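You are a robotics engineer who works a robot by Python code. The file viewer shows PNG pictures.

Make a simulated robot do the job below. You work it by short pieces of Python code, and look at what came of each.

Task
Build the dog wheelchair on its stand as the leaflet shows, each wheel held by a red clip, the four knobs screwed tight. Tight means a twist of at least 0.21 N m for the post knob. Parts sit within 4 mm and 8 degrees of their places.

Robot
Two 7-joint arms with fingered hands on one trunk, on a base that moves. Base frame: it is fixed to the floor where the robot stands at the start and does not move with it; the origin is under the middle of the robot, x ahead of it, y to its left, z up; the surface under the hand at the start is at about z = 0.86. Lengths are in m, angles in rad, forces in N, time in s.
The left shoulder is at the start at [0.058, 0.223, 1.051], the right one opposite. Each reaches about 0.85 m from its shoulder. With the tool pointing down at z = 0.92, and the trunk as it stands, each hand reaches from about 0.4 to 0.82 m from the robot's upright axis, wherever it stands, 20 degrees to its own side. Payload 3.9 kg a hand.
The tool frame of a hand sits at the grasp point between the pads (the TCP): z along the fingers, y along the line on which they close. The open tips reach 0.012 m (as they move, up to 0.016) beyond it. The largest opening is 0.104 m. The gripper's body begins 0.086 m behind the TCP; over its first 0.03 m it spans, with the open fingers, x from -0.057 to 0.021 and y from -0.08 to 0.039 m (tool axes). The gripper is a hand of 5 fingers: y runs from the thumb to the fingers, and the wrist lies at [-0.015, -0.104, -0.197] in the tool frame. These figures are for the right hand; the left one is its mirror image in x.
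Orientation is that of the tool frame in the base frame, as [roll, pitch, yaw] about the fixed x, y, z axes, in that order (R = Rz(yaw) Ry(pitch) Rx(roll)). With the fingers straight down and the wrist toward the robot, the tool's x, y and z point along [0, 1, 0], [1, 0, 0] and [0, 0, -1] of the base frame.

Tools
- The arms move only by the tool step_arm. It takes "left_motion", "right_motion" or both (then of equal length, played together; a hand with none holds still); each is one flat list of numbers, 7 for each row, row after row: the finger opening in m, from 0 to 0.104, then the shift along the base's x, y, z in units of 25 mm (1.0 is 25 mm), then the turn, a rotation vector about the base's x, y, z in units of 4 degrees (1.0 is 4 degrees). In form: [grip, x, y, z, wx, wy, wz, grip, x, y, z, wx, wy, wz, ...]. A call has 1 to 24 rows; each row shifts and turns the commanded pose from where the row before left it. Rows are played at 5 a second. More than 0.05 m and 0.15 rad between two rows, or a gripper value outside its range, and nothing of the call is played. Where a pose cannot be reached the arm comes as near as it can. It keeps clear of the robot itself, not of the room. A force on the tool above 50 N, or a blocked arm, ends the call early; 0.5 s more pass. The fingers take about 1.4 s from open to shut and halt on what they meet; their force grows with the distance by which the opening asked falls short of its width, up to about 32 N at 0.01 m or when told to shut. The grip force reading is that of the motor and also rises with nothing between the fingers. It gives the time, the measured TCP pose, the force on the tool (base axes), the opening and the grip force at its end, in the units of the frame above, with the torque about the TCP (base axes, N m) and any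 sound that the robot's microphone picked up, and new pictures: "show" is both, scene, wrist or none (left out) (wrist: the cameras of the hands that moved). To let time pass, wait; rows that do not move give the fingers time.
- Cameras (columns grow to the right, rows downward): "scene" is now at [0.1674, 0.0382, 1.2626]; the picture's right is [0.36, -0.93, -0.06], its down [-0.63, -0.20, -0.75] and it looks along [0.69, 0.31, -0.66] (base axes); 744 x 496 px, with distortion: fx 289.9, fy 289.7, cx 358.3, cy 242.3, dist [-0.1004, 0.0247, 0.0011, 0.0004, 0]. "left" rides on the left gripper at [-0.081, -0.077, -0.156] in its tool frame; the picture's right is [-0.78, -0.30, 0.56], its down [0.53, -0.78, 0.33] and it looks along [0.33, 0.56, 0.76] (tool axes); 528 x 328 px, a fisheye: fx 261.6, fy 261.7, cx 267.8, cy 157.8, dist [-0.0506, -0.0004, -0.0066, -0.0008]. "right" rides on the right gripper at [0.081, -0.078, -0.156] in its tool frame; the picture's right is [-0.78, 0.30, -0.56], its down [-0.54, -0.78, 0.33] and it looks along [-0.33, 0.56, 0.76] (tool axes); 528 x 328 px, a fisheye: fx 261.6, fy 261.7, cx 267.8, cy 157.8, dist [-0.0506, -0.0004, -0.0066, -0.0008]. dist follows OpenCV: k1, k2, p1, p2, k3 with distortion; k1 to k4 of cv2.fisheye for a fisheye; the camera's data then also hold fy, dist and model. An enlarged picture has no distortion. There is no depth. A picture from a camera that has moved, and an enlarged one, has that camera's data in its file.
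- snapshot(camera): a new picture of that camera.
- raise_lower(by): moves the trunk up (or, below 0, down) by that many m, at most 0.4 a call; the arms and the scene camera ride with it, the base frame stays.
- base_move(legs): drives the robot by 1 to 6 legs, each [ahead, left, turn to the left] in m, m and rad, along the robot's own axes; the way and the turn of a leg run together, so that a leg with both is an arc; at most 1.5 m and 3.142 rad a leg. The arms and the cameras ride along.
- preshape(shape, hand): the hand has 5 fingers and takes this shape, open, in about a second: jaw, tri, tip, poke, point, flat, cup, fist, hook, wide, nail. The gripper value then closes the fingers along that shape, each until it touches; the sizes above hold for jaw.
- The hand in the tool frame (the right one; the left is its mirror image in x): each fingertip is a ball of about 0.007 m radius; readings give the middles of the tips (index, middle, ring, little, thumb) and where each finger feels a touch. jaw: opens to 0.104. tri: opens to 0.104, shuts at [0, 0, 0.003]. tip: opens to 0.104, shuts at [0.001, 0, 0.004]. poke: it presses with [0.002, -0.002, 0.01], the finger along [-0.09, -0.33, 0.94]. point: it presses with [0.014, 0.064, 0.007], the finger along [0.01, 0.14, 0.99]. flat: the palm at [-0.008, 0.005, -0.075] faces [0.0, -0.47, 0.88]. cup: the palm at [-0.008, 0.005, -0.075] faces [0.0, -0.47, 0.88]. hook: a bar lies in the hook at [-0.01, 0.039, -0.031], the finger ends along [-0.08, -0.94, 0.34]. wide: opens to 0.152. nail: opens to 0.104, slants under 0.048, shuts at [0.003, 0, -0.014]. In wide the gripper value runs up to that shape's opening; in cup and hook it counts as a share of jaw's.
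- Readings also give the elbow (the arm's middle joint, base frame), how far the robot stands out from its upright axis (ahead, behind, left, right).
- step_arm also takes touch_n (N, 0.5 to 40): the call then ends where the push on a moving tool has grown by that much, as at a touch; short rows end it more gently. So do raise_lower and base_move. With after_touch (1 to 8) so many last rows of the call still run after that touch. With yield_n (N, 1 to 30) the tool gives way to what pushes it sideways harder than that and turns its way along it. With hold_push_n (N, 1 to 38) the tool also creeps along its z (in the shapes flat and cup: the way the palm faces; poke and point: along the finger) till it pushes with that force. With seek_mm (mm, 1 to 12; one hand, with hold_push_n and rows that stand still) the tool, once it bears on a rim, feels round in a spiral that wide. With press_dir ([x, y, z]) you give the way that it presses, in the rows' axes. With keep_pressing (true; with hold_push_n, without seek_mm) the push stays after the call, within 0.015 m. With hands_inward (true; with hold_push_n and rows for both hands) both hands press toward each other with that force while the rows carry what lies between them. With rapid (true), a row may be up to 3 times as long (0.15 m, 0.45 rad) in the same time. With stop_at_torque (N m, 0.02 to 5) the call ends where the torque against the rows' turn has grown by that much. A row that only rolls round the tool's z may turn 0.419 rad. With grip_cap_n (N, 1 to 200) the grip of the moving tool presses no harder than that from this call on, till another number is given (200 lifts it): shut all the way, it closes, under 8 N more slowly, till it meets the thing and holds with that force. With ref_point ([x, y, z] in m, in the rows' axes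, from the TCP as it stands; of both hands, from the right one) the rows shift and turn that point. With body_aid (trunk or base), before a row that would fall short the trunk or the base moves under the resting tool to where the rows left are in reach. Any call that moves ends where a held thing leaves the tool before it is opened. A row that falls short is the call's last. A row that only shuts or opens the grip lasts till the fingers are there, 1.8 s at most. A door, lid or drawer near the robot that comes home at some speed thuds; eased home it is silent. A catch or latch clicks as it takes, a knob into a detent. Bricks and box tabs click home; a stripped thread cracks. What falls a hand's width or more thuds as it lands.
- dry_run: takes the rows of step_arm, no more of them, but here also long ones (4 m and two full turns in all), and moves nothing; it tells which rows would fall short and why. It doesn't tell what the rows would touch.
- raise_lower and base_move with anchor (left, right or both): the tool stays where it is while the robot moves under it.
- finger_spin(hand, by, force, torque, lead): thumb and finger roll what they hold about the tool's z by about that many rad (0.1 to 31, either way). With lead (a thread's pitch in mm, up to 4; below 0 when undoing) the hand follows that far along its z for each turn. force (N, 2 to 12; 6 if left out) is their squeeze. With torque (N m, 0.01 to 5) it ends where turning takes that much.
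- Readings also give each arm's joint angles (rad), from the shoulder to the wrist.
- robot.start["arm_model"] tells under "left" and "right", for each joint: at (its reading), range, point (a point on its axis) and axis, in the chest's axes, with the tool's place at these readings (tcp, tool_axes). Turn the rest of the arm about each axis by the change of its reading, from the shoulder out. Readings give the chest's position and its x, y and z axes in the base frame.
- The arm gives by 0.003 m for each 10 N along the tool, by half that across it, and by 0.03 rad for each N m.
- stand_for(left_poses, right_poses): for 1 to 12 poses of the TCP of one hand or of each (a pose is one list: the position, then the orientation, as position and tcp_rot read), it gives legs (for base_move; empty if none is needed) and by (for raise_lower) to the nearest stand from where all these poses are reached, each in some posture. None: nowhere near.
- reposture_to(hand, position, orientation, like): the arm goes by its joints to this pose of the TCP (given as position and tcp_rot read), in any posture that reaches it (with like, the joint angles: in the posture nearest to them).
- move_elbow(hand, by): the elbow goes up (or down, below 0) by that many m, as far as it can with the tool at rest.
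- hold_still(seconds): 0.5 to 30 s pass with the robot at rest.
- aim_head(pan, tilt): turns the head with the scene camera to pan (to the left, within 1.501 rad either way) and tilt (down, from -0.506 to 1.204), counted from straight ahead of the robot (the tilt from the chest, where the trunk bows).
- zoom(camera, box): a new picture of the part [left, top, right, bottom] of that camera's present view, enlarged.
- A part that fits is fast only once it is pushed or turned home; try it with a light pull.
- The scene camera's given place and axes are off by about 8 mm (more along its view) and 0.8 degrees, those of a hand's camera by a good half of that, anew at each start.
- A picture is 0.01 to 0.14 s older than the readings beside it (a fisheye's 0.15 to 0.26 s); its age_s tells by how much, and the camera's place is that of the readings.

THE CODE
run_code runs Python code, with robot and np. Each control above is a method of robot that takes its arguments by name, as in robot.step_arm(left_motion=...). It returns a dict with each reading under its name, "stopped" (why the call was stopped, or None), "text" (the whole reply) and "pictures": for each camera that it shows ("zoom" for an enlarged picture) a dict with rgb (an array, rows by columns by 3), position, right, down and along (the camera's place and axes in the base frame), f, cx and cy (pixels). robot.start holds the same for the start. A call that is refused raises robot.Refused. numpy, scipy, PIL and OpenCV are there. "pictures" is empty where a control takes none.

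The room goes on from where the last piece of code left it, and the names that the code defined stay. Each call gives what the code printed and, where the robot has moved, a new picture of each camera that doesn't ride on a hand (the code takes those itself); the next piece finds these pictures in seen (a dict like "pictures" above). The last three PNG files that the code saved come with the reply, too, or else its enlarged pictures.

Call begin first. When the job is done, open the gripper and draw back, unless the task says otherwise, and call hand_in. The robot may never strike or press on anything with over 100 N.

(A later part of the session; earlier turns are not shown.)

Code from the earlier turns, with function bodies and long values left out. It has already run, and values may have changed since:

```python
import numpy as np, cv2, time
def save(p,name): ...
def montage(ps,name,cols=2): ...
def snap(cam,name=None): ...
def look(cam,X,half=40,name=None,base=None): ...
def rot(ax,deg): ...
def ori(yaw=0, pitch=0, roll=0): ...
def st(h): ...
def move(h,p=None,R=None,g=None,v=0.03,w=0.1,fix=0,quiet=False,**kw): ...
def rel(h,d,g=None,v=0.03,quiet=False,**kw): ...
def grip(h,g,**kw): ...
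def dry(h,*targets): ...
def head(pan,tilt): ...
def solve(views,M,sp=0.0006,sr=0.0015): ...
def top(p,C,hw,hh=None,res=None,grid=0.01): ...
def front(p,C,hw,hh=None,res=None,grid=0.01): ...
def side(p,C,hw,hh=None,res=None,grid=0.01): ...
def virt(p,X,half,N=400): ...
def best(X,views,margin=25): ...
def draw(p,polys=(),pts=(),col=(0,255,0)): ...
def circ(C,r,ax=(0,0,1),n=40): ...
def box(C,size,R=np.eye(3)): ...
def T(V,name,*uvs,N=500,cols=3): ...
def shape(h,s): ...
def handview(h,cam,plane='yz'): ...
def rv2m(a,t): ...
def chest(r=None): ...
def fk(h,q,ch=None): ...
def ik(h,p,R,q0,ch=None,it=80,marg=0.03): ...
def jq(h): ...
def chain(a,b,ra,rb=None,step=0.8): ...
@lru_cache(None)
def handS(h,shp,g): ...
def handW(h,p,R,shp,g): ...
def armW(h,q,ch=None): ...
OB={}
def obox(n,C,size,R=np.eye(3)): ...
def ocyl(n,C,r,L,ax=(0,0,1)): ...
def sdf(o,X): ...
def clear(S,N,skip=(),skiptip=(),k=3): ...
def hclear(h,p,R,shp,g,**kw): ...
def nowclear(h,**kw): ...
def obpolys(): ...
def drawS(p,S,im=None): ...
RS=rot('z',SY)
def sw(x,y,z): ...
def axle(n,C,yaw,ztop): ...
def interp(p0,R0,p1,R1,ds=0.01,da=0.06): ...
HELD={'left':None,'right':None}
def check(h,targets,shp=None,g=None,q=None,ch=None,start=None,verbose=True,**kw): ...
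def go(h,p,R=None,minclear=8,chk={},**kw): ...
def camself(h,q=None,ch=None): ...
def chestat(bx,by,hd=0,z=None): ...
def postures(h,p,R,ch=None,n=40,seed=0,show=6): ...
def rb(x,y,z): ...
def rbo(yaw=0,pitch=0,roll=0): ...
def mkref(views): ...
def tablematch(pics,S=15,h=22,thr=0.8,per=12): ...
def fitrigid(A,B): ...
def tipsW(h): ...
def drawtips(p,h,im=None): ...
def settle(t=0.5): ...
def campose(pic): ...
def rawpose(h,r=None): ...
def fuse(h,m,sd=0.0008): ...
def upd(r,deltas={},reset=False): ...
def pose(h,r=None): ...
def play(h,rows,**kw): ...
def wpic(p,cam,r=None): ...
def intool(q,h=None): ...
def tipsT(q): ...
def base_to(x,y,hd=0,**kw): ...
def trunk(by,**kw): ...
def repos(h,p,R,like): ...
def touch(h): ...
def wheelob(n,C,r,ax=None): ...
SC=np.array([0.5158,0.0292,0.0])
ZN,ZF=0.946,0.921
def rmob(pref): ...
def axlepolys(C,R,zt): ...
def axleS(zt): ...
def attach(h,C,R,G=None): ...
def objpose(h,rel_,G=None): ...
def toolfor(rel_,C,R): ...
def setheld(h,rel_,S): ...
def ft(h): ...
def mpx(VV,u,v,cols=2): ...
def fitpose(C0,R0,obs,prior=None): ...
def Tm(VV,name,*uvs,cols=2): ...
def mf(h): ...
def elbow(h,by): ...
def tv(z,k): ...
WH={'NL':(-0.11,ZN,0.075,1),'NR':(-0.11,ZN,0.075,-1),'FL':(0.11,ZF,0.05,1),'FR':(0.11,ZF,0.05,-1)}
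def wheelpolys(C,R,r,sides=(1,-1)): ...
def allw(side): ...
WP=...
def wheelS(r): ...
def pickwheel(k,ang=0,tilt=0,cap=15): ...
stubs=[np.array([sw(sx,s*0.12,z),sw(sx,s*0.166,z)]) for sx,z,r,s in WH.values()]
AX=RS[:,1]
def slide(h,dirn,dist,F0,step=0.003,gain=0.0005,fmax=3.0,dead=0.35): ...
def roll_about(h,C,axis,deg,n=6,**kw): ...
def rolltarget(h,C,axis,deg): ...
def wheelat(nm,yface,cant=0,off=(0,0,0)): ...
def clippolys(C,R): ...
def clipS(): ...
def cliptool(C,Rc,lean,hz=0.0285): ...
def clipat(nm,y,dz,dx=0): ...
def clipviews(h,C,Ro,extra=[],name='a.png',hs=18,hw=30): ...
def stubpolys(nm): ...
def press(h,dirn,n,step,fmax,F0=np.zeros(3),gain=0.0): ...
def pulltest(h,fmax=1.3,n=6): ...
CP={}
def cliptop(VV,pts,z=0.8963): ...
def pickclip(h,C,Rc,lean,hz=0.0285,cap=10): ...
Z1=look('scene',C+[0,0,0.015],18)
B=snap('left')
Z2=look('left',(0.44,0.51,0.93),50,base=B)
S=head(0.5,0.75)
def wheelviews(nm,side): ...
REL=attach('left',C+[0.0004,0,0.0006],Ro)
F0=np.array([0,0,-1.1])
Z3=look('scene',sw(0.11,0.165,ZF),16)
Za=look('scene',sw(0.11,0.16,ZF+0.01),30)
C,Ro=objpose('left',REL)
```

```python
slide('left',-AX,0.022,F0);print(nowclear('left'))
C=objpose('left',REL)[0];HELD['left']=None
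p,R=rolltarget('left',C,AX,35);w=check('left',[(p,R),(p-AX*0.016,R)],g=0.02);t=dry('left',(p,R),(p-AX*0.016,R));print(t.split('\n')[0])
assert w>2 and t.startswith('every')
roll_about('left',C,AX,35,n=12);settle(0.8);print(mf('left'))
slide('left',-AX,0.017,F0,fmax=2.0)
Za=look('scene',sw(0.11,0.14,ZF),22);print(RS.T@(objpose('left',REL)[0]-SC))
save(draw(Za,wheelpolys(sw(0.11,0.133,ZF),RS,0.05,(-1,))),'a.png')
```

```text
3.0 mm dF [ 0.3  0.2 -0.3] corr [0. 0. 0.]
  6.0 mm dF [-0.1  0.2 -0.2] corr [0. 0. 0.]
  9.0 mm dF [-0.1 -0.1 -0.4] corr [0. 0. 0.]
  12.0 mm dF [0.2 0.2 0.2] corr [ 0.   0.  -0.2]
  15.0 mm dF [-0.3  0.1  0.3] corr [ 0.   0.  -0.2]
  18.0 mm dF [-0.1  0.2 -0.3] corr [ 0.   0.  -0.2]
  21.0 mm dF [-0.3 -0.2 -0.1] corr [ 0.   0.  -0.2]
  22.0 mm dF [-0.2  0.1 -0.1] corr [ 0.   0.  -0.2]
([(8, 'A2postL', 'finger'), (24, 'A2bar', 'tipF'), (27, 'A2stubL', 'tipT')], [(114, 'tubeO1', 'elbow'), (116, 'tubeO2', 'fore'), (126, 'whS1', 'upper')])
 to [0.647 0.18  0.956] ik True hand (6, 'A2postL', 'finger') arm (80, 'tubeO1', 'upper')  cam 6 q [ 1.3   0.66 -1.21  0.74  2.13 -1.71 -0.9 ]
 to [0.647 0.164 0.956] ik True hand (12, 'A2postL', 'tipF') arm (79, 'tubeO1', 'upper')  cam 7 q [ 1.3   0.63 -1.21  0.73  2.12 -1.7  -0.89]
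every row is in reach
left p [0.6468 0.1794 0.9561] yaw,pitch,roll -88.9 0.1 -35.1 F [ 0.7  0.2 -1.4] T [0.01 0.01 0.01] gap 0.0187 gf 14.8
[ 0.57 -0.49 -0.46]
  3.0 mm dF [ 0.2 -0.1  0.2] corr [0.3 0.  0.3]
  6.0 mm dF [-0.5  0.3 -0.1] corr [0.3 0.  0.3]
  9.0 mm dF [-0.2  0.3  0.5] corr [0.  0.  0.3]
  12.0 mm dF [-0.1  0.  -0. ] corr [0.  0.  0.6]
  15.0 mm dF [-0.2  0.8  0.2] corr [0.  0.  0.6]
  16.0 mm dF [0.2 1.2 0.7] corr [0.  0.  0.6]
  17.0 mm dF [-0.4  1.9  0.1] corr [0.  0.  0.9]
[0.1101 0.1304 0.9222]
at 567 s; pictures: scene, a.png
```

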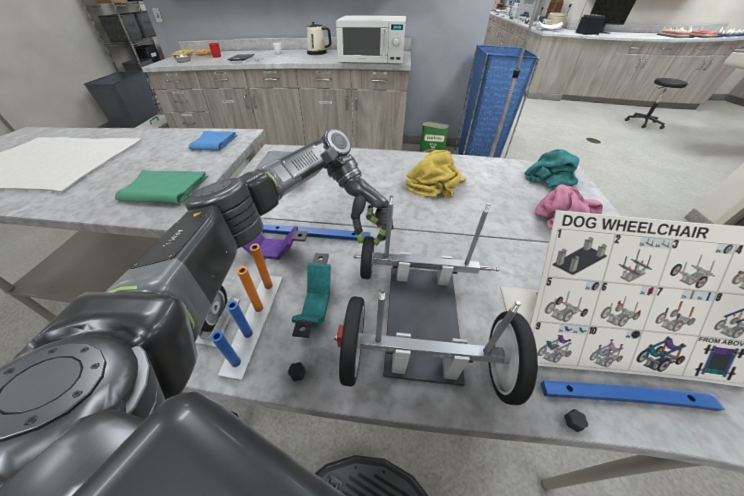

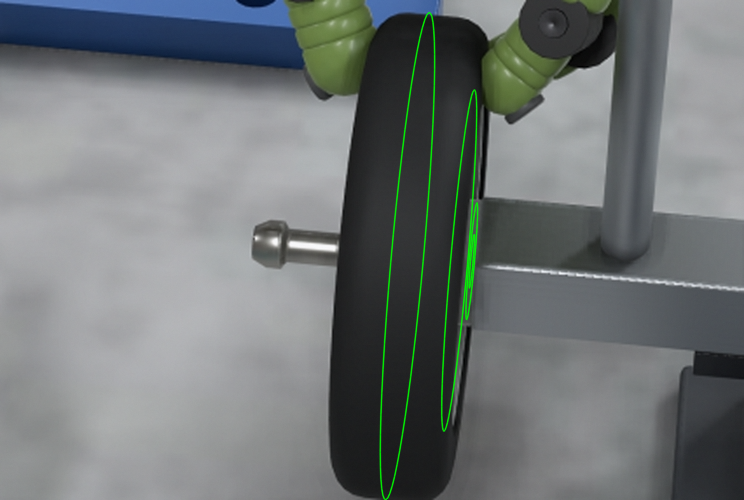

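```python
rel('left',AX*0.0012,quiet=True)
grip('left',0.036)
wheelob('wFL',sw(0.11,0.133,ZF),0.05)
p,R=pose('left');rel('left',-R[:,2]*0.035,v=0.01,touch_n=4)
go('left',(0.62,0.25,1.14),ori(-80),v=0.02)
settle();Za=look('scene',sw(0.11,0.14,ZF),22);save(draw(Za,wheelpolys(sw(0.11,0.133,ZF),RS,0.05,(-1,))+stubs),'a.png')
def wheeltool(C,r,ang,tilt):
    R=RS@rot('y',tilt)@ori(-90);return np.array(C)+RS@rot('y',ang)@np.array([0,0,r-0.01])-R@np.array([0,0,0.0035]),R
for b in[(0.13,-0.15,-20),(0.13,-0.05,-30),(0.15,-0.2,-10),(0.13,-0.25,-20)]:
    ch=chestat(*b,z=1.27);print(b)
    for yy in(0.185,0.133): postures('left',*wheeltool(sw(0.11,-yy,ZF),0.05,15,28),ch,show=2)
```

```text
left p [0.6468 0.1634 0.9573] yaw,pitch,roll -88.9 0.2 -35.1 F [-0.1  0.2  0.9] T [ 0.02 -0.06  0.02] gap 0.035 gf 0.1
left p [0.6666 0.1638 0.9858] yaw,pitch,roll -89.0 0.2 -35.2 F [ 0.   0.1 -0.4] T [0.   0.   0.02] gap 0.035 gf 0.1
left p [0.6203 0.2504 1.1402] yaw,pitch,roll -79.6 -0.1 -0.1 F [-0.4 -0.1  0.7] T [0.04 0.02 0.01] gap 0.035 gf 0.1
(0.13, -0.15, -20)
   (68, 'A2postR', 'fore') 29 [0.54 0.13 1.27] [ 1.61  0.63 -2.13  1.12 -0.39  1.08  2.08]
   (66, 'A2postR', 'fore') 29 [0.53 0.14 1.24] [ 1.51  0.66 -1.93  1.12 -0.57  1.12  2.17]
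   (55, 'A2postL', 'fore') 26 [0.52 0.18 1.24] [ 1.5   0.79 -1.91  1.17 -0.61  1.17  2.13]
   (49, 'A2postL', 'fore') 26 [0.52 0.18 1.23] [ 1.45  0.8  -1.8   1.17 -0.69  1.2   2.17]
(0.13, -0.05, -30)
   (74, 'A2postR', 'fore') 40 [0.58 0.17 1.25] [ 1.54  0.7  -1.98  1.19 -0.54  0.96  2.29]
   (73, 'A2postR', 'fore') 40 [0.58 0.18 1.25] [ 1.54  0.7  -1.97  1.19 -0.55  0.97  2.29]
   (64, 'A2postL', 'fore') 38 [0.57 0.22 1.25] [ 1.55  0.83 -1.98  1.28 -0.57  0.98  2.25]
   (54, 'A2postL', 'fore') 39 [0.56 0.23 1.23] [ 1.45  0.86 -1.81  1.28 -0.7   1.03  2.32]
(0.15, -0.2, -10)
   (62, 'A2postR', 'fore') 23 [0.51 0.11 1.25] [ 1.55  0.52 -2.02  1.04 -0.49  1.19  2.07]
   (62, 'A2postR', 'fore') 23 [0.51 0.11 1.25] [ 1.55  0.51 -2.03  1.04 -0.48  1.19  2.06]
   (65, 'A2postL', 'fore') 18 [0.5  0.14 1.26] [ 1.57  0.62 -2.06  1.08 -0.48  1.23  2.  ]
   (57, 'A2postL', 'fore') 18 [0.5  0.15 1.24] [ 1.5   0.64 -1.92  1.07 -0.6   1.26  2.06]
(0.13, -0.25, -20)
   (60, 'A2postR', 'fore') 21 [0.51 0.1  1.24] [ 1.5   0.88 -1.91  1.18 -0.61  1.23  2.07]
   (57, 'A2postR', 'fore') 21 [0.5  0.11 1.22] [ 1.39  0.89 -1.71  1.18  2.4  -1.28 -1.01]
   (63, 'A2postL', 'fore') 14 [0.49 0.13 1.25] [ 1.52  0.97 -1.94  1.17  2.54 -1.29 -1.15]
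   (54, 'A2postL', 'fore') 13 [0.49 0.13 1.23] [ 1.41  0.98 -1.75  1.17  2.43 -1.33 -1.1 ]
at 575 s; pictures: scene, a.png
```

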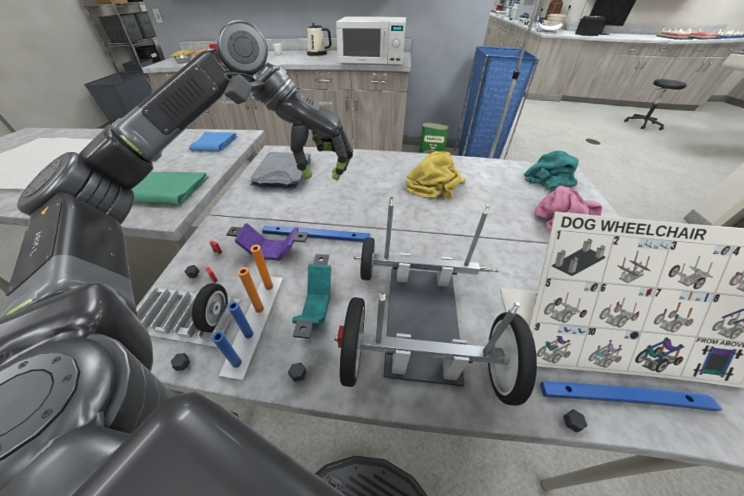

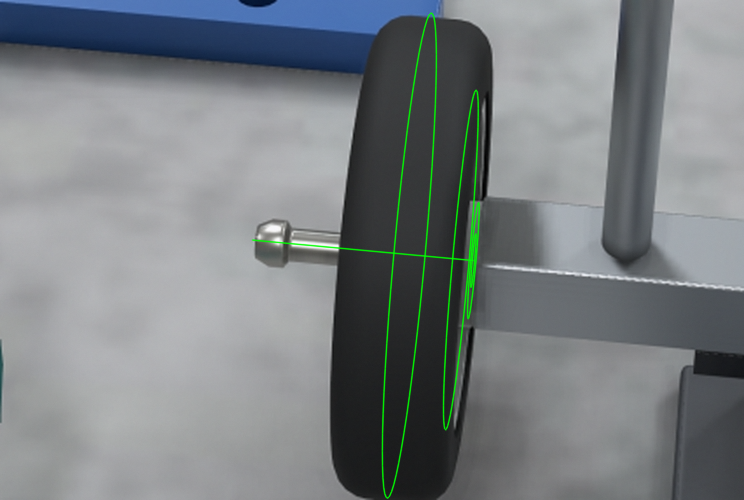

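```python
go('left',(0.55,0.25,1.16),ori(-80))
base_to(0.0,0.42,-25)
REL=pickwheel('S1',ang=15,tilt=28)
go('left',(0.5,0.47,1.2),None,v=0.025,minclear=1)
trunk(0.06)
base_to(0.13,-0.07,-30);st('left');st('right');print(jq('left'))
tg=[toolfor(REL,sw(0.18,-0.19,1.2),RS),toolfor(REL,sw(0.175,-0.187,ZF+0.04),RS),toolfor(REL,sw(0.125,-0.187,ZF+0.015),RS),toolfor(REL,sw(0.11,-0.183,ZF),RS)]
check('left',tg);print(dry('left',*tg).split('\n')[0])
```

```text
left p [0.5498 0.2495 1.1596] yaw,pitch,roll -80.3 -0.0 0.5 F [0.1 0.4 0.6] T [-0.02 -0.04  0.01] gap 0.035 gf 0.1
base [-0.0009  0.4257] -25.2 None
clear [(19, 'tubeO1', 'finger'), (36, 'tubeB2', 'finger'), (37, 'tubeO2', 'curl')]
left p [0.4537 0.4659 1.0058] yaw,pitch,roll -88.7 -0.2 -28.1 F [ 0.3  0.2 -0.7] T [-0.   -0.01  0.03] gap 0.0356 gf 0.1
left p [0.4538 0.4668 0.9568] yaw,pitch,roll -89.0 0.6 -28.1 F [0.4 0.7 0.2] T [0.02 0.   0.01] gap 0.0356 gf 0.1
left p [0.454  0.4668 0.9569] yaw,pitch,roll -89.0 0.4 -27.9 F [0. 0. 0.] T [-0.03 -0.01  0.  ] gap 0.0199 gf 15.5
t 585.2 I [-9.3 16.7  3.5] M [ 8.5 15.9  4.7] T [  0.6 -16.2   2.9] gf 15.5 F [0. 0. 0.]
left touch ['left_touch: [[-0.0088, 0.0127, 0.0048], [0.0095, 0.0128, 0.0036], -, -, [0.0001, -0.0113, 0.0025]]'] tips [[-0.0093, 0.0167, 0.0035], [0.0085, 0.0159, 0.0047], [0.0006, -0.0162, 0.0029]]
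left p [0.4539 0.4668 0.9922] yaw,pitch,roll -89.0 0.4 -27.9 F [ 0.2  0.1 -1.2] T [-0.01 -0.03 -0.04] gap 0.0196 gf 15.7
t 586.6 I [-9.3 16.7  3.5] M [ 8.2 17.1  3.3] T [  0.6 -16.2   2.9] gf 15.7 F [ 0.2  0.1 -1.2]
left p [0.5004 0.4696 1.2002] yaw,pitch,roll -89.0 0.4 -27.9 F [ 0.3  0.2 -1. ] T [-0.03 -0.02  0.01] gap 0.0196 gf 15.0
trunk [-0.0251  0.4317  1.266 ] [-0.38, 0.011] None
base [ 0.129  -0.0736] -29.9 None
left p [ 0.6337 -0.0697  1.2603] yaw,pitch,roll -93.8 0.3 -27.9 F [-0.4  0.4 -1.1] T [-0.02 -0.01 -0.01] gap 0.021 gf 14.9
right p [ 0.2424 -0.5362  1.3218] yaw,pitch,roll -19.8 0.1 0.1 F [-1.4  0.3 -0.3] T [0.01 0.02 0.  ] gap 0.04 gf 0.0
[ 1.34   0.749 -0.532  1.302  1.923 -1.984 -0.183]
 to [ 0.712 -0.157  1.242] ik True hand (144, 'leaf', 'tipF') arm (96, 'A2postL', 'upper') ('held', (73, 'A2postR', 'held')) cam 31 q [ 1.54  0.48 -0.69  0.72  1.69 -1.9  -0.47]
 to [ 0.707 -0.154  1.003] ik True hand (94, 'A2postR', 'thumb') arm (12, 'A2postL', 'elbow') ('held', (27, 'A2stubR', 'held')) cam 23 q [ 1.08  0.54 -0.7   0.86  1.65 -1.6  -0.71]
 to [ 0.657 -0.155  0.978] ik True hand (48, 'A2stubR', 'tipT') arm (-16, 'A2postL', 'elbow') ('held', (9, 'A2stubR', 'held')) cam 25 q [ 0.9   0.62 -0.68  1.17  1.67 -1.51 -0.57]
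 to [ 0.642 -0.151  0.963] ik True hand (28, 'A2stubR', 'tipT') arm (-24, 'A2postL', 'elbow') ('held', (4, 'A2stubR', 'held')) cam 34 q [ 0.84  0.64 -0.67  1.24  1.66 -1.47 -0.56]
every row is in reach
at 595 s; pictures: scene
```

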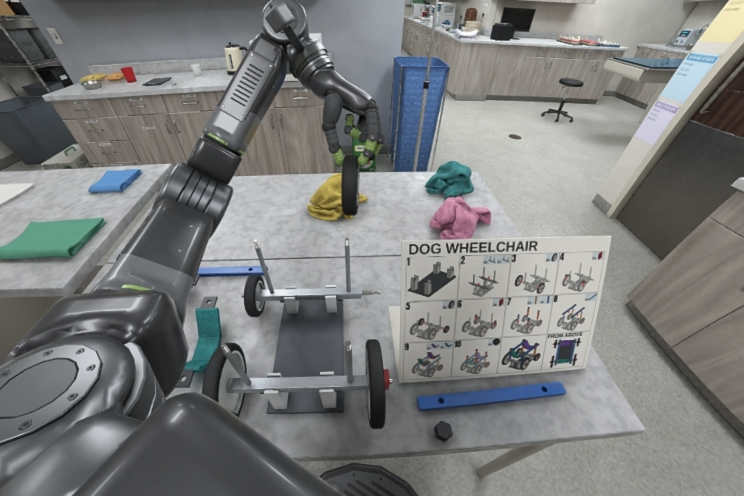

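```python
go('left',*toolfor(REL,sw(0.175,-0.187,1.17),RS),v=0.02)
elbow('left',0.12)
check('left',tg[1:])
```

```text
left p [ 0.7073 -0.1538  1.212 ] yaw,pitch,roll -89.0 0.4 -27.9 F [ 0.3 -0.9 -0.7] T [ 0.02 -0.01  0.02] gap 0.0196 gf 14.9
elbow [0.562  0.1324 1.3639] [ 1.976  0.609 -2.086  0.84   2.779 -1.482 -0.737] None
 to [ 0.707 -0.154  1.003] ik True hand (95, 'A2postR', 'thumb') arm (109, 'A2postL', 'elbow') ('held', (27, 'A2stubR', 'held')) cam 24 q [ 1.61  0.62 -2.09  0.86  2.78 -1.21 -1.  ]
 to [ 0.657 -0.155  0.978] ik True hand (48, 'A2stubR', 'tipT') arm (92, 'A2postR', 'fore') ('held', (9, 'A2stubR', 'held')) cam 26 q [ 1.64  0.72 -2.13  1.17  2.74 -1.   -0.95]
 to [ 0.642 -0.151  0.963] ik True hand (28, 'A2stubR', 'tipT') arm (75, 'A2postR', 'fore') ('held', (4, 'A2stubR', 'held')) cam 36 q [ 1.62  0.75 -2.14  1.24  2.73 -0.94 -0.95]
at 599 s; pictures: scene
```

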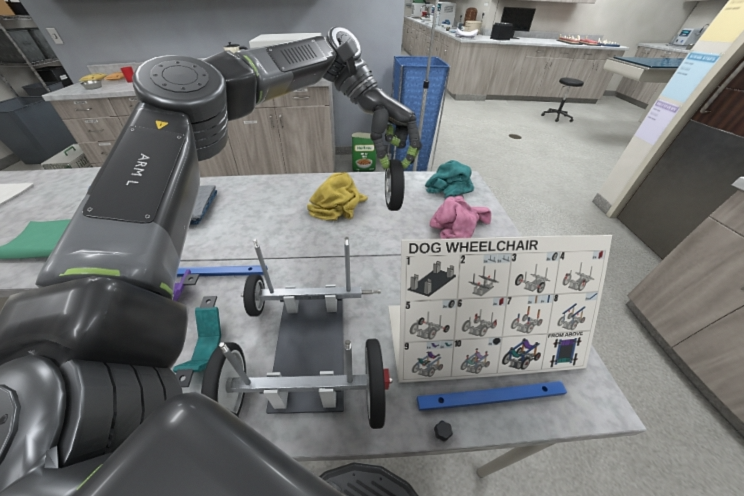

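```python
go('left',*tg[1],v=0.02);print(nowclear('left'))
go('left',*tg[2],v=0.012,minclear=5);print(nowclear('left'),jq('left'))
VV=wheelviews('FR',1)
```

```text
left p [ 0.7074 -0.1541  1.0035] yaw,pitch,roll -89.0 0.4 -27.9 F [ 0.4 -0.9 -0.9] T [-0.01 -0.01  0.02] gap 0.0187 gf 15.0
([(95, 'A2postR', 'thumb'), (98, 'A2stubR', 'tipT'), (101, 'A2bar', 'tipT')], [(79, 'A2postL', 'elbow'), (97, 'A1postL', 'upper'), (121, 'A2postR', 'fore')])
left p [ 0.6571 -0.1544  0.9783] yaw,pitch,roll -89.0 0.4 -27.9 F [-0.5  1.5 -1.6] T [0.02 0.   0.03] gap 0.019 gf 14.7
([(48, 'A2stubR', 'tipT'), (52, 'A2postR', 'cam'), (61, 'A2bar', 'tipT')], [(66, 'A2postL', 'elbow'), (87, 'A2postR', 'fore'), (99, 'A1postL', 'upper')]) [ 1.435  0.787 -1.737  1.194  2.405 -1.084 -0.771]
[-0.22  0.15 -0.72]
at 604 s; pictures: scene, a.png
```

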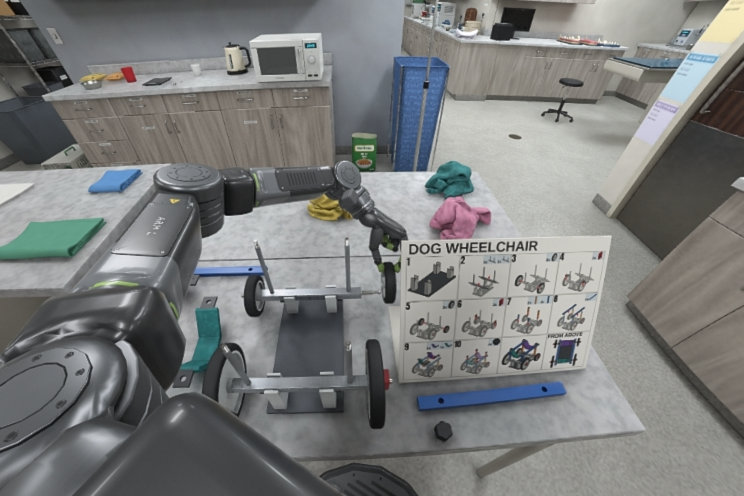

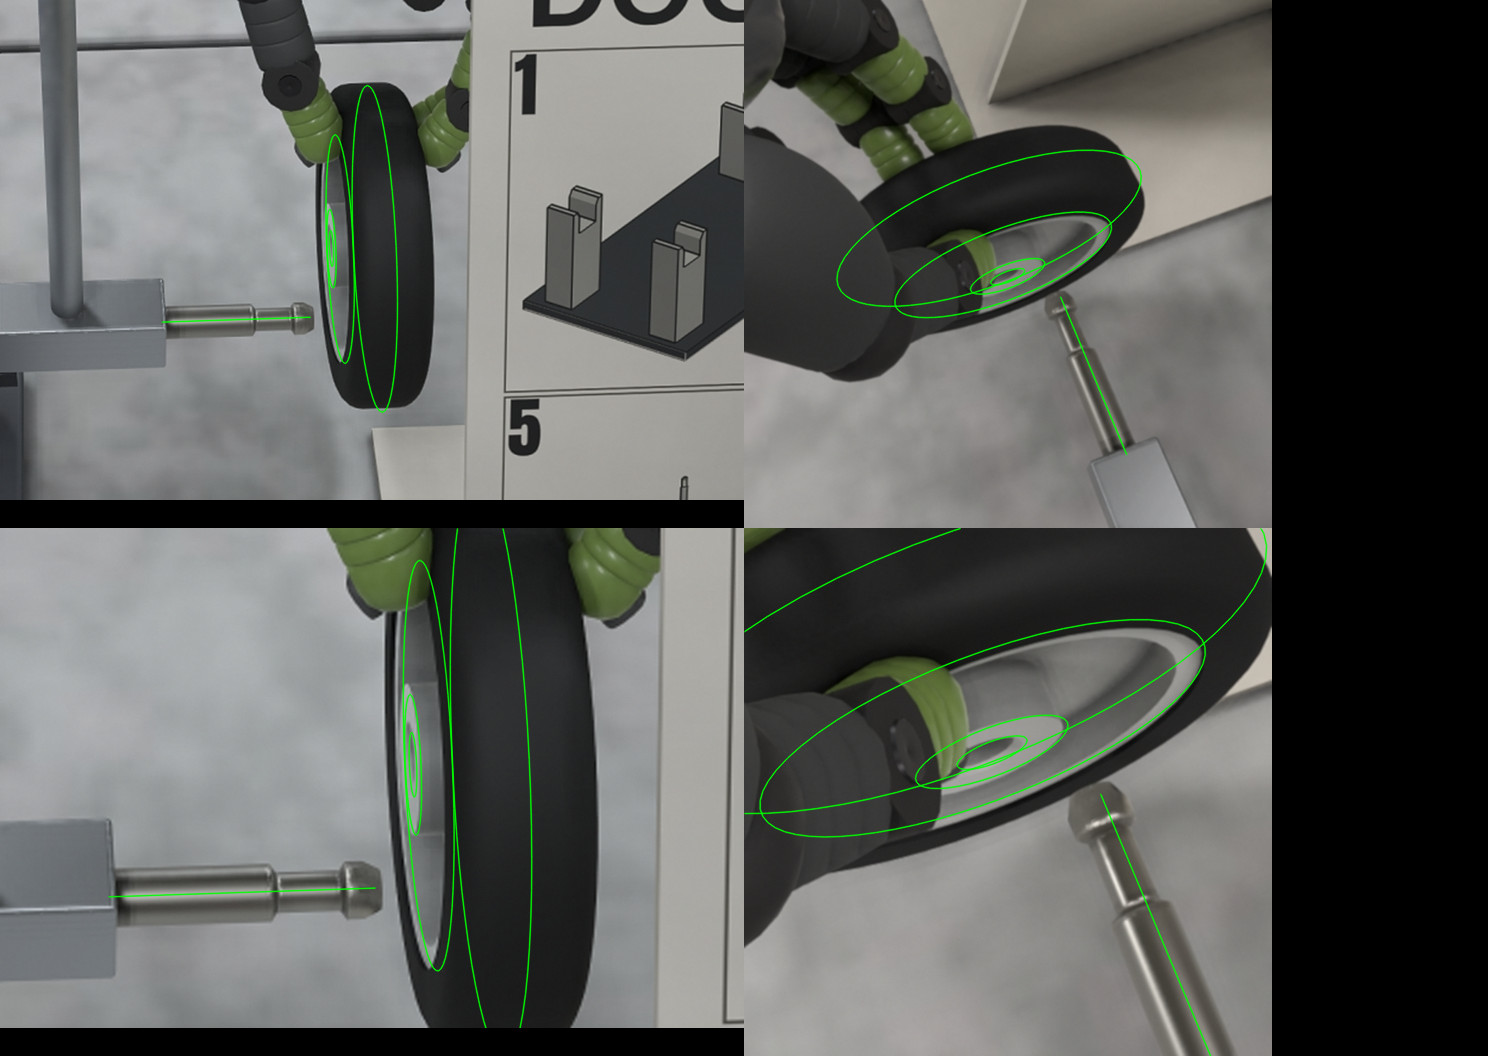

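```python
C,Ro=objpose('left',REL);REL=attach('left',C+[-0.0005,0,0.0013],Ro);F0=np.array([0,0,-1.05])
move('left',*toolfor(REL,*wheelat('FR',0.171)),v=0.005,touch_n=2.5);settle(0.8)
Z3=look('scene',sw(0.11,-0.165,ZF),16)
slide('left',AX,0.013,F0,step=0.002)
Za=look('scene',sw(0.11,-0.16,ZF+0.01),30);C,Ro=objpose('left',REL);print(RS.T@(C-SC))
montage([draw(Z3,[np.array([sw(0.11,-0.12,ZF),sw(0.11,-0.175,ZF)])]),draw(Za,wheelpolys(C,Ro,0.05,(1,)))],'a.png')
```

```text
left p [ 0.6427 -0.1523  0.9617] yaw,pitch,roll -89.0 0.4 -27.9 F [-0.1 -0.2 -1. ] T [ 0.02 -0.09 -0.01] gap 0.0188 gf 14.8
  2.0 mm dF [-0.2 -0.   0.2] corr [0. 0. 0.]
  4.0 mm dF [-0.2  0.1  0.5] corr [0. 0. 0.]
  6.0 mm dF [ 0.2  0.1 -0.1] corr [0.  0.  0.2]
  8.0 mm dF [-0.   0.1  0.1] corr [0.  0.  0.2]
  10.0 mm dF [-0.1  0.   0.2] corr [0.  0.  0.2]
  12.0 mm dF [-0.2  0.1  0. ] corr [0.  0.  0.2]
  13.0 mm dF [-0.3  0.2 -0.1] corr [0.  0.  0.2]
[ 0.1097 -0.1711  0.9213]
at 614 s; pictures: scene, a.png
```

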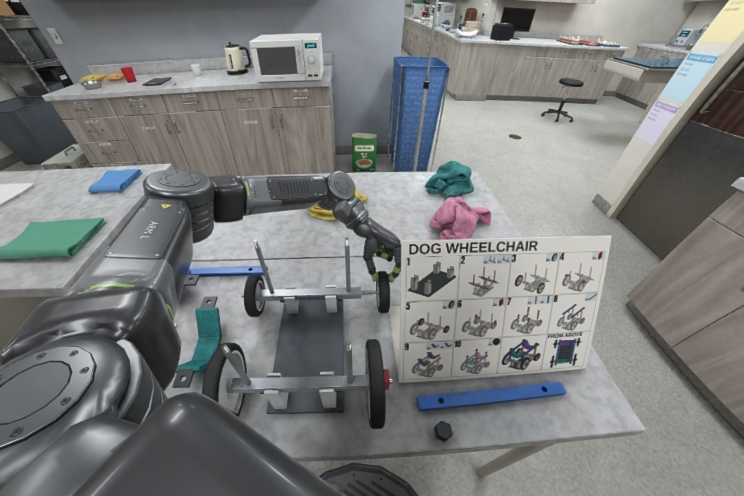

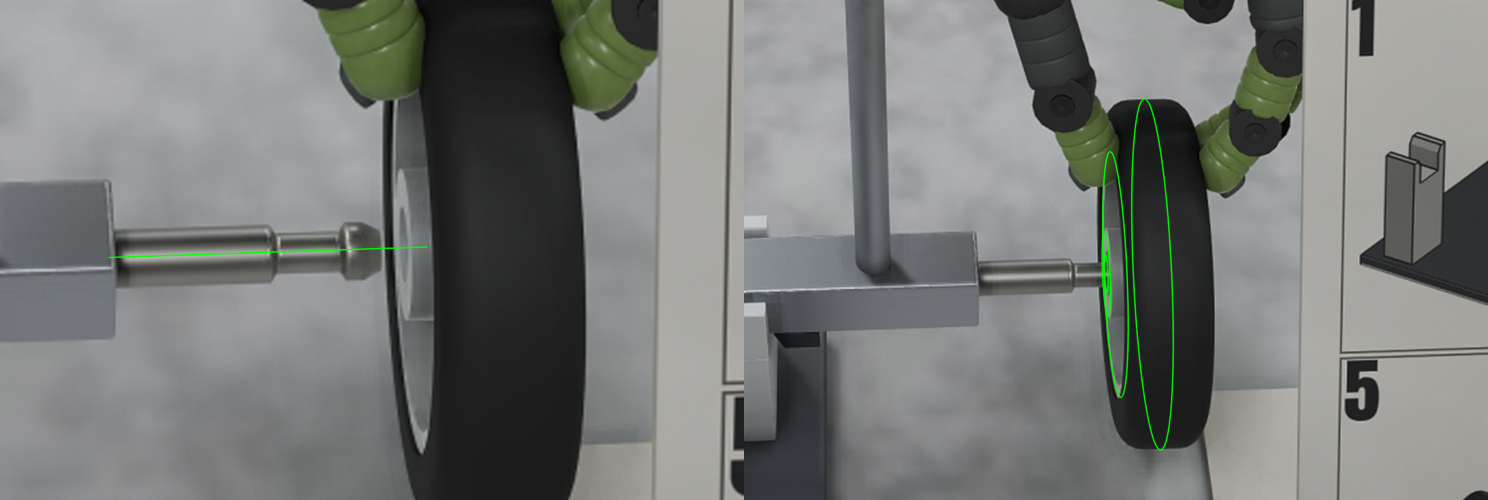

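```python
slide('left',AX,0.024,F0);print(nowclear('left'))
C=objpose('left',REL)[0];HELD['left']=None
roll_about('left',C,AX,8,n=4);settle(0.8);print(mf('left'),nowclear('left'))
slide('left',AX,0.017,F0,fmax=2.0);print(nowclear('left'))
print(RS.T@(objpose('left',REL)[0]-SC))
rel('left',-AX*0.0012,quiet=True)
grip('left',0.035)
wheelob('wFR',sw(0.11,-0.133,ZF),0.05)
p,R=pose('left');rel('left',-R[:,2]*0.035,v=0.01,touch_n=4)
go('left',(0.69,-0.12,1.05),ori(-88,0,-20),v=0.02)
settle();Za=look('scene',sw(0.11,-0.14,ZF),22);B=snap('left');Zb=look('left',sw(0.11,-0.14,ZF),30,base=B)
montage([draw(z,wheelpolys(sw(0.11,-0.133,ZF),RS,0.05,(1,))+stubs) for z in(Za,Zb)],'a.png')
```

```text
3.0 mm dF [-0.3 -0.1  0.3] corr [0. 0. 0.]
  6.0 mm dF [-0.3 -0.2  0.8] corr [0. 0. 0.]
  9.0 mm dF [-0.2 -0.2 -0.4] corr [0.  0.  0.4]
  12.0 mm dF [-0.   0.3  0. ] corr [0.  0.  0.2]
  15.0 mm dF [-0.2  0.   0.3] corr [0.  0.  0.2]
  18.0 mm dF [-0.4 -0.1  0.3] corr [0.  0.  0.2]
  21.0 mm dF [-0.6 -0.3 -0.1] corr [-0.2  0.   0.2]
  24.0 mm dF [-0.2  0.3  0.2] corr [-0.5  0.   0.2]
([(21, 'A2postR', 'thumb'), (23, 'A2bar', 'tipT'), (26, 'A2stubR', 'tipF')], [(50, 'A2postL', 'fore'), (86, 'A2postR', 'fore'), (99, 'A1postL', 'upper')])
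left p [ 0.6465 -0.1152  0.9598] yaw,pitch,roll -89.2 0.6 -36.0 F [-0.5  0.4 -0.1] T [ 0.02  0.03 -0.01] gap 0.0192 gf 15.1
[-0.19 -0.11 -0.88] ([(21, 'A2bar', 'tipT'), (25, 'A2postR', 'thumb'), (26, 'A2stubR', 'tipF')], [(43, 'A2postL', 'fore'), (91, 'A1postL', 'upper'), (100, 'A2postR', 'fore')])
  3.0 mm dF [-0.1  0.1  0.3] corr [0. 0. 0.]
  6.0 mm dF [-0.1 -0.   1.1] corr [0. 0. 0.]
  9.0 mm dF [ 0.3 -0.6  1.3] corr [0.  0.  0.5]
  12.0 mm dF [ 0.1  0.4 -0.2] corr [0.  0.  1.2]
  15.0 mm dF [ 0.1 -1.3  0.3] corr [0.  0.  1.2]
  16.0 mm dF [-0.2 -2.7  0. ] corr [0.  0.  1.2]
blocked 2.724551059220548
([(14, 'A2postR', 'thumb'), (20, 'A2bar', 'tipT'), (27, 'A2stubR', 'tipF')], [(43, 'A2postL', 'fore'), (93, 'A1postL', 'upper'), (109, 'A2postR', 'fore')])
[ 0.1088 -0.1311  0.9224]
left p [ 0.6459 -0.1001  0.9606] yaw,pitch,roll -89.1 0.5 -36.1 F [-0.4  0.3 -0.4] T [0.03 0.02 0.  ] gap 0.0343 gf 0.1
left p [ 0.6664 -0.0995  0.9891] yaw,pitch,roll -89.2 0.5 -35.9 F [0.4 0.4 0.4] T [0.01 0.03 0.03] gap 0.0343 gf 0.1
left p [ 0.6898 -0.1202  1.0499] yaw,pitch,roll -88.3 0.1 -20.2 F [-0.2 -0.   0. ] T [-0.02 -0.03  0.01] gap 0.0343 gf 0.0
at 638 s; pictures: scene, a.png
```

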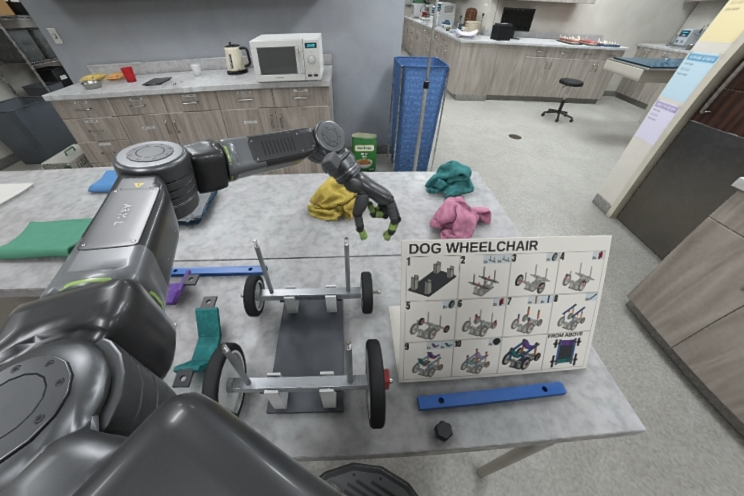

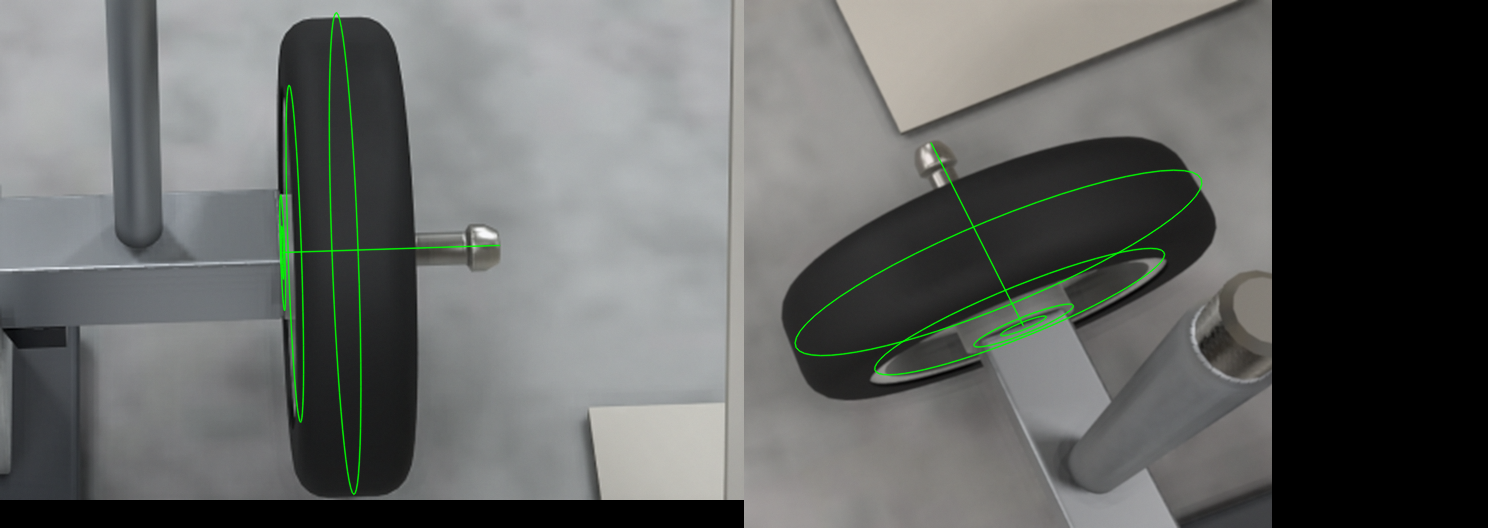

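```python
go('left',(0.69,-0.1,1.2),ori(-80))
go('left',(0.6,0.05,1.22),ori(-50))
for lean in(15,20,25,30):
    p,R=cliptool(clipat('FR',0.1532,0),RS@rot('z',180),-lean)
    print(lean,hclear('right',p,R,'tip',0.02,skiptip=('w','A2stub')),hclear('right',p+[0,-0.005,0.03],R,'tip',0.02,skiptip=('w',)))
p,R=cliptool(clipat('FR',0.1532,0),RS@rot('z',180),-22);print(p,R[:,2])
for b in[(0.12,-0.12,25),(0.13,-0.2,30),(0.13,-0.25,45),(0.14,-0.05,15)]:
    print(b);postures('right',p,R,chestat(*b),n=60,show=3)
C,ang=CP['B'];p,R=cliptool(C,rot('z',ang+180),-22);print(hclear('right',p,R,'tip',0.04,skip=('clipB','table')))
for b in[(0.0,0.6,20),(0.02,0.55,30)]:
    print(b);postures('right',p,R,chestat(*b),n=40,show=2)
C,ang=CP['A'];p,R=cliptool(C,rot('z',ang+180),-25);print(hclear('left',p,R,'tip',0.04,skip=('clipA','table')))
```

```text
left p [ 0.6902 -0.1002  1.1997] yaw,pitch,roll -79.7 0.1 -0.1 F [0.1 1.  0.1] T [0.01 0.01 0.  ] gap 0.0343 gf 0.0
left p [0.5999 0.0499 1.2197] yaw,pitch,roll -50.1 -0.1 0.5 F [-0.8 -0.5  0.5] T [0.01 0.02 0.  ] gap 0.0343 gf 0.1
15 [(4, 'wFR', 'curl'), (22, 'A2stubR', 'finger'), (24, 'A2postR', 'curl')] [(12, 'wFR', 'finger'), (29, 'A2postR', 'curl'), (32, 'leaf', 'palm')]
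20 [(5, 'wFR', 'finger'), (22, 'A2stubR', 'finger'), (27, 'A2bar', 'tipF')] [(12, 'wFR', 'finger'), (33, 'leaf', 'palm'), (35, 'A2postR', 'curl')]
25 [(5, 'wFR', 'finger'), (22, 'A2stubR', 'finger'), (27, 'A2bar', 'tipF')] [(13, 'wFR', 'finger'), (31, 'leaf', 'palm'), (38, 'A2stubR', 'tipF')]
30 [(6, 'wFR', 'finger'), (21, 'A2stubR', 'finger'), (27, 'A2bar', 'tipF')] [(13, 'wFR', 'finger'), (31, 'leaf', 'palm'), (38, 'A2stubR', 'tipF')]
[ 0.6291 -0.1227  0.9418] [-0.0082  0.3745 -0.9272]
(0.12, -0.12, 25)
   (59, 'leaf', 'fore') 48 [ 0.5  -0.14  1.31] [ 1.75 -0.19  2.49  1.17 -2.06 -1.61  2.71]
   (59, 'leaf', 'fore') 48 [ 0.5  -0.14  1.31] [ 1.75 -0.19  2.49  1.17 -2.06 -1.62  2.71]
   (59, 'leaf', 'fore') 48 [ 0.5  -0.14  1.31] [ 1.75 -0.19  2.49  1.17  1.08  1.61 -0.43]
(0.13, -0.2, 30)
   (58, 'leaf', 'fore') 48 [ 0.49 -0.17  1.31] [ 1.76 -0.26  2.49  1.19 -1.96 -1.6   2.81]
   (58, 'leaf', 'fore') 48 [ 0.49 -0.17  1.31] [ 1.76 -0.26  2.49  1.19 -1.96 -1.6   2.81]
   (58, 'leaf', 'fore') 48 [ 0.49 -0.17  1.31] [ 1.76 -0.26  2.49  1.19  1.18  1.6  -0.33]
(0.13, -0.25, 45)
   (66, 'leaf', 'fore') 48 [ 0.51 -0.16  1.33] [ 1.82 -0.1   2.49  1.39  1.21  1.52 -0.39]
   (66, 'leaf', 'fore') 48 [ 0.51 -0.16  1.33] [ 1.82 -0.1   2.49  1.39 -1.94 -1.52  2.75]
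   (66, 'leaf', 'fore') 48 [ 0.51 -0.16  1.33] [ 1.82 -0.1   2.49  1.39  1.21  1.52 -0.39]
(0.14, -0.05, 15)
   (59, 'leaf', 'fore') 48 [ 0.5  -0.12  1.31] [ 1.74 -0.26  2.49  1.15 -2.13 -1.64  2.64]
   (59, 'leaf', 'fore') 48 [ 0.5  -0.12  1.31] [ 1.74 -0.26  2.49  1.15 -2.13 -1.64  2.64]
   (59, 'leaf', 'fore') 48 [ 0.5  -0.12  1.31] [ 1.74 -0.26  2.49  1.15  1.02  1.64 -0.5 ]
[(23, 'purpletabs', 'thumb'), (35, 'purple', 'thumb'), (49, 'clipA', 'thumb')]
(0.0, 0.6, 20)
   (88, 'tubeO2', 'fore') 48 [0.41 0.32 1.28] [ 1.67  0.6  -2.41  1.37 -2.    0.13 -2.91]
   (88, 'tubeO2', 'fore') 48 [0.41 0.32 1.28] [ 1.66  0.61 -2.4   1.37 -2.    0.14 -2.92]
(0.02, 0.55, 30)
   (88, 'tubeO2', 'fore') 48 [0.37 0.59 1.31] [ 1.74 -0.3   2.49  1.58  2.36  0.89  0.4 ]
   (88, 'tubeO2', 'fore') 48 [0.37 0.59 1.3 ] [ 1.73 -0.32  2.46  1.58  2.37  0.9   0.42]
[(9, 'knobB', 'tipF'), (57, 'clipB', 'tipF'), (82, 'purple', 'tipF')]
at 642 s; pictures: scene
```

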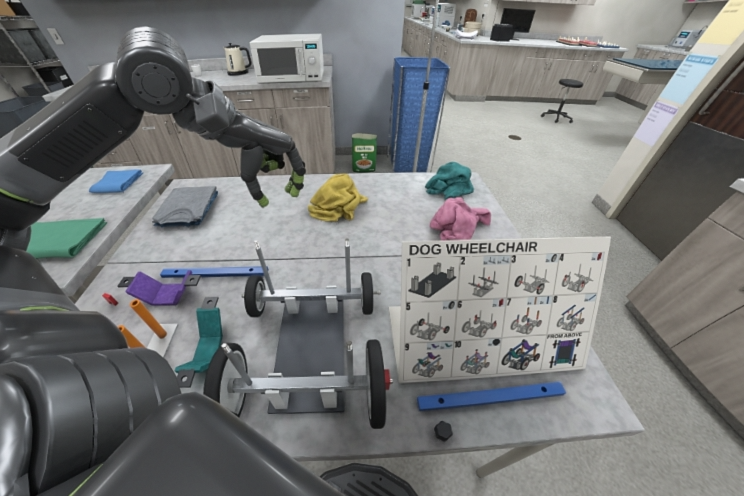

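```python
p,R=cliptool(clipat('FR',0.1532,0),RS@rot('z',180),-22)
for b in[(0.12,-0.12,25),(0.13,-0.2,30),(0.13,-0.25,45),(0.14,-0.05,15)]:
    print(b);o=postures('right',p,R,chestat(*b),n=120,show=0)
    o=[c for c in o if c[3][2]<0 and c[3][1]<1.5 and c[3][5]<0]
    for c in o[:3]: print('  ',*c)
shape('left','tip');grip('left',0.04)
base_to(0.0,0.35,0,turnfirst=False);st('left');st('right')
C,ang=CP['A'];Rc=rot('z',ang+180);p,R=cliptool(C,Rc,-25);del OB['clipA']
check('left',[(p+[0,0,0.2],R),(p,R)]);print(dry('left',(p+[0,0,0.2],R),(p,R)).split('\n')[0])
```

```text
(0.12, -0.12, 25)
   (35, 'leaf', 'elbow') 36 [ 0.54 -0.39  1.23] [ 1.45  0.7  -1.83  1.17  2.33 -1.46 -2.56]
   (8, 'leaf', 'elbow') 29 [ 0.54 -0.4   1.2 ] [ 1.29  0.72 -1.53  1.17  2.14 -1.57 -2.48]
   (-3, 'leaf', 'elbow') 27 [ 0.53 -0.4   1.18] [ 1.22  0.71 -1.4   1.17  2.06 -1.62 -2.45]
(0.13, -0.2, 30)
   (43, 'leaf', 'elbow') 33 [ 0.58 -0.42  1.23] [ 1.45  0.66 -1.83  1.19  2.36 -1.37 -2.45]
   (-1, 'leaf', 'elbow') 23 [ 0.57 -0.43  1.18] [ 1.22  0.67 -1.4   1.19  2.07 -1.53 -2.33]
   (-4, 'leaf', 'elbow') 22 [ 0.56 -0.43  1.18] [ 1.21  0.66 -1.37  1.19  2.05 -1.54 -2.33]
(0.13, -0.25, 45)
   (38, 'leaf', 'upper') 28 [ 0.62 -0.45  1.21] [ 1.31  0.96 -1.6   1.39  2.23 -1.31 -2.28]
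   (6, 'leaf', 'upper') 21 [ 0.61 -0.45  1.18] [ 1.12  0.95 -1.32  1.39  2.08 -1.4  -2.21]
   (-22, 'leaf', 'upper') 14 [ 0.6  -0.45  1.16] [ 0.98  0.91 -1.08  1.39  1.97 -1.49 -2.17]
(0.14, -0.05, 15)
   (33, 'leaf', 'fore') 40 [ 0.52 -0.37  1.23] [ 1.47  0.62 -1.87  1.14  2.33 -1.53 -2.66]
   (10, 'leaf', 'elbow') 34 [ 0.51 -0.37  1.2 ] [ 1.34  0.64 -1.61  1.14  2.15 -1.62 -2.58]
   (9, 'leaf', 'elbow') 33 [ 0.51 -0.37  1.2 ] [ 1.33  0.64 -1.59  1.15  2.14 -1.63 -2.58]
left p [0.6001 0.0498 1.2197] yaw,pitch,roll -50.1 -0.1 0.5 F [0.  0.1 0.9] T [ 0.    0.   -0.04] gap 0.0389 gf 0.0
base [-0.006   0.3516] -0.5 None
left p [0.3396 0.6937 1.2187] yaw,pitch,roll -20.2 0.1 0.3 F [-0.3 -0.2  0.4] T [ 0.02 -0.01 -0.01] gap 0.0387 gf 0.1
right p [0.3217 0.0083 1.322 ] yaw,pitch,roll 10.1 0.1 0.1 F [-0.9 -0.7 -0.7] T [0.02 0.04 0.03] gap 0.04 gf 0.1
 to [0.549 0.541 1.092] ik True hand (145, 'tubeO2', 'tipT') arm (260, 'tubeO1', 'fore')  cam 48 q [ 1.76  0.72 -1.83  1.87  0.9  -1.45  2.35]
 to [0.549 0.541 0.892] ik True hand (9, 'knobB', 'tipF') arm (108, 'tubeB2', 'fore')  cam 48 q [ 1.39  0.61 -1.99  1.66  0.54 -1.23  2.6 ]
every row is in reach
at 649 s; pictures: scene
```

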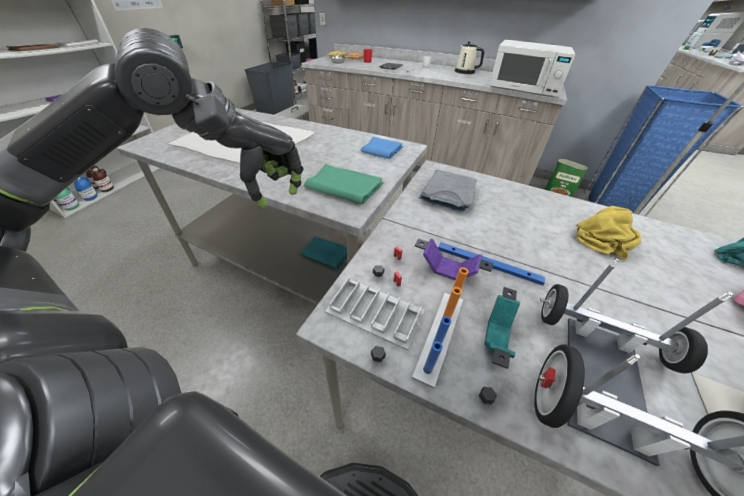

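```python
go('left',p+[0,0,0.2],R)
go('left',p+[0,0,0.025],R,v=0.02);print(nowclear('left'))
settle();B=snap('left');Z2=look('left',C+[0,0,0.03],28,base=B);S=snap('scene');Z1=look('scene',C+[0,0,0.03],16,base=S)
VV=[Z1,Z2];montage([drawtips(z,'left',draw(z,clippolys(C,Rc))) for z in VV],'a.png')
```

```text
left p [0.5507 0.541  1.0924] yaw,pitch,roll 55.1 -0.1 -25.0 F [ 0.6 -0.3  0.2] T [-0.01 -0.02  0.01] gap 0.0387 gf 0.2
left p [0.5485 0.5416 0.9184] yaw,pitch,roll 55.2 -0.0 -25.0 F [-0.3  0.8  0.5] T [-0.03  0.01  0.01] gap 0.0387 gf 0.2
([(27, 'knobB', 'tipF'), (47, 'table', 'tipF'), (62, 'clipB', 'tipF')], [(125, 'tubeO1', 'fore'), (127, 'tubeB2', 'fore'), (134, 'tubeB1', 'fore')])
at 656 s; pictures: scene, a.png
```

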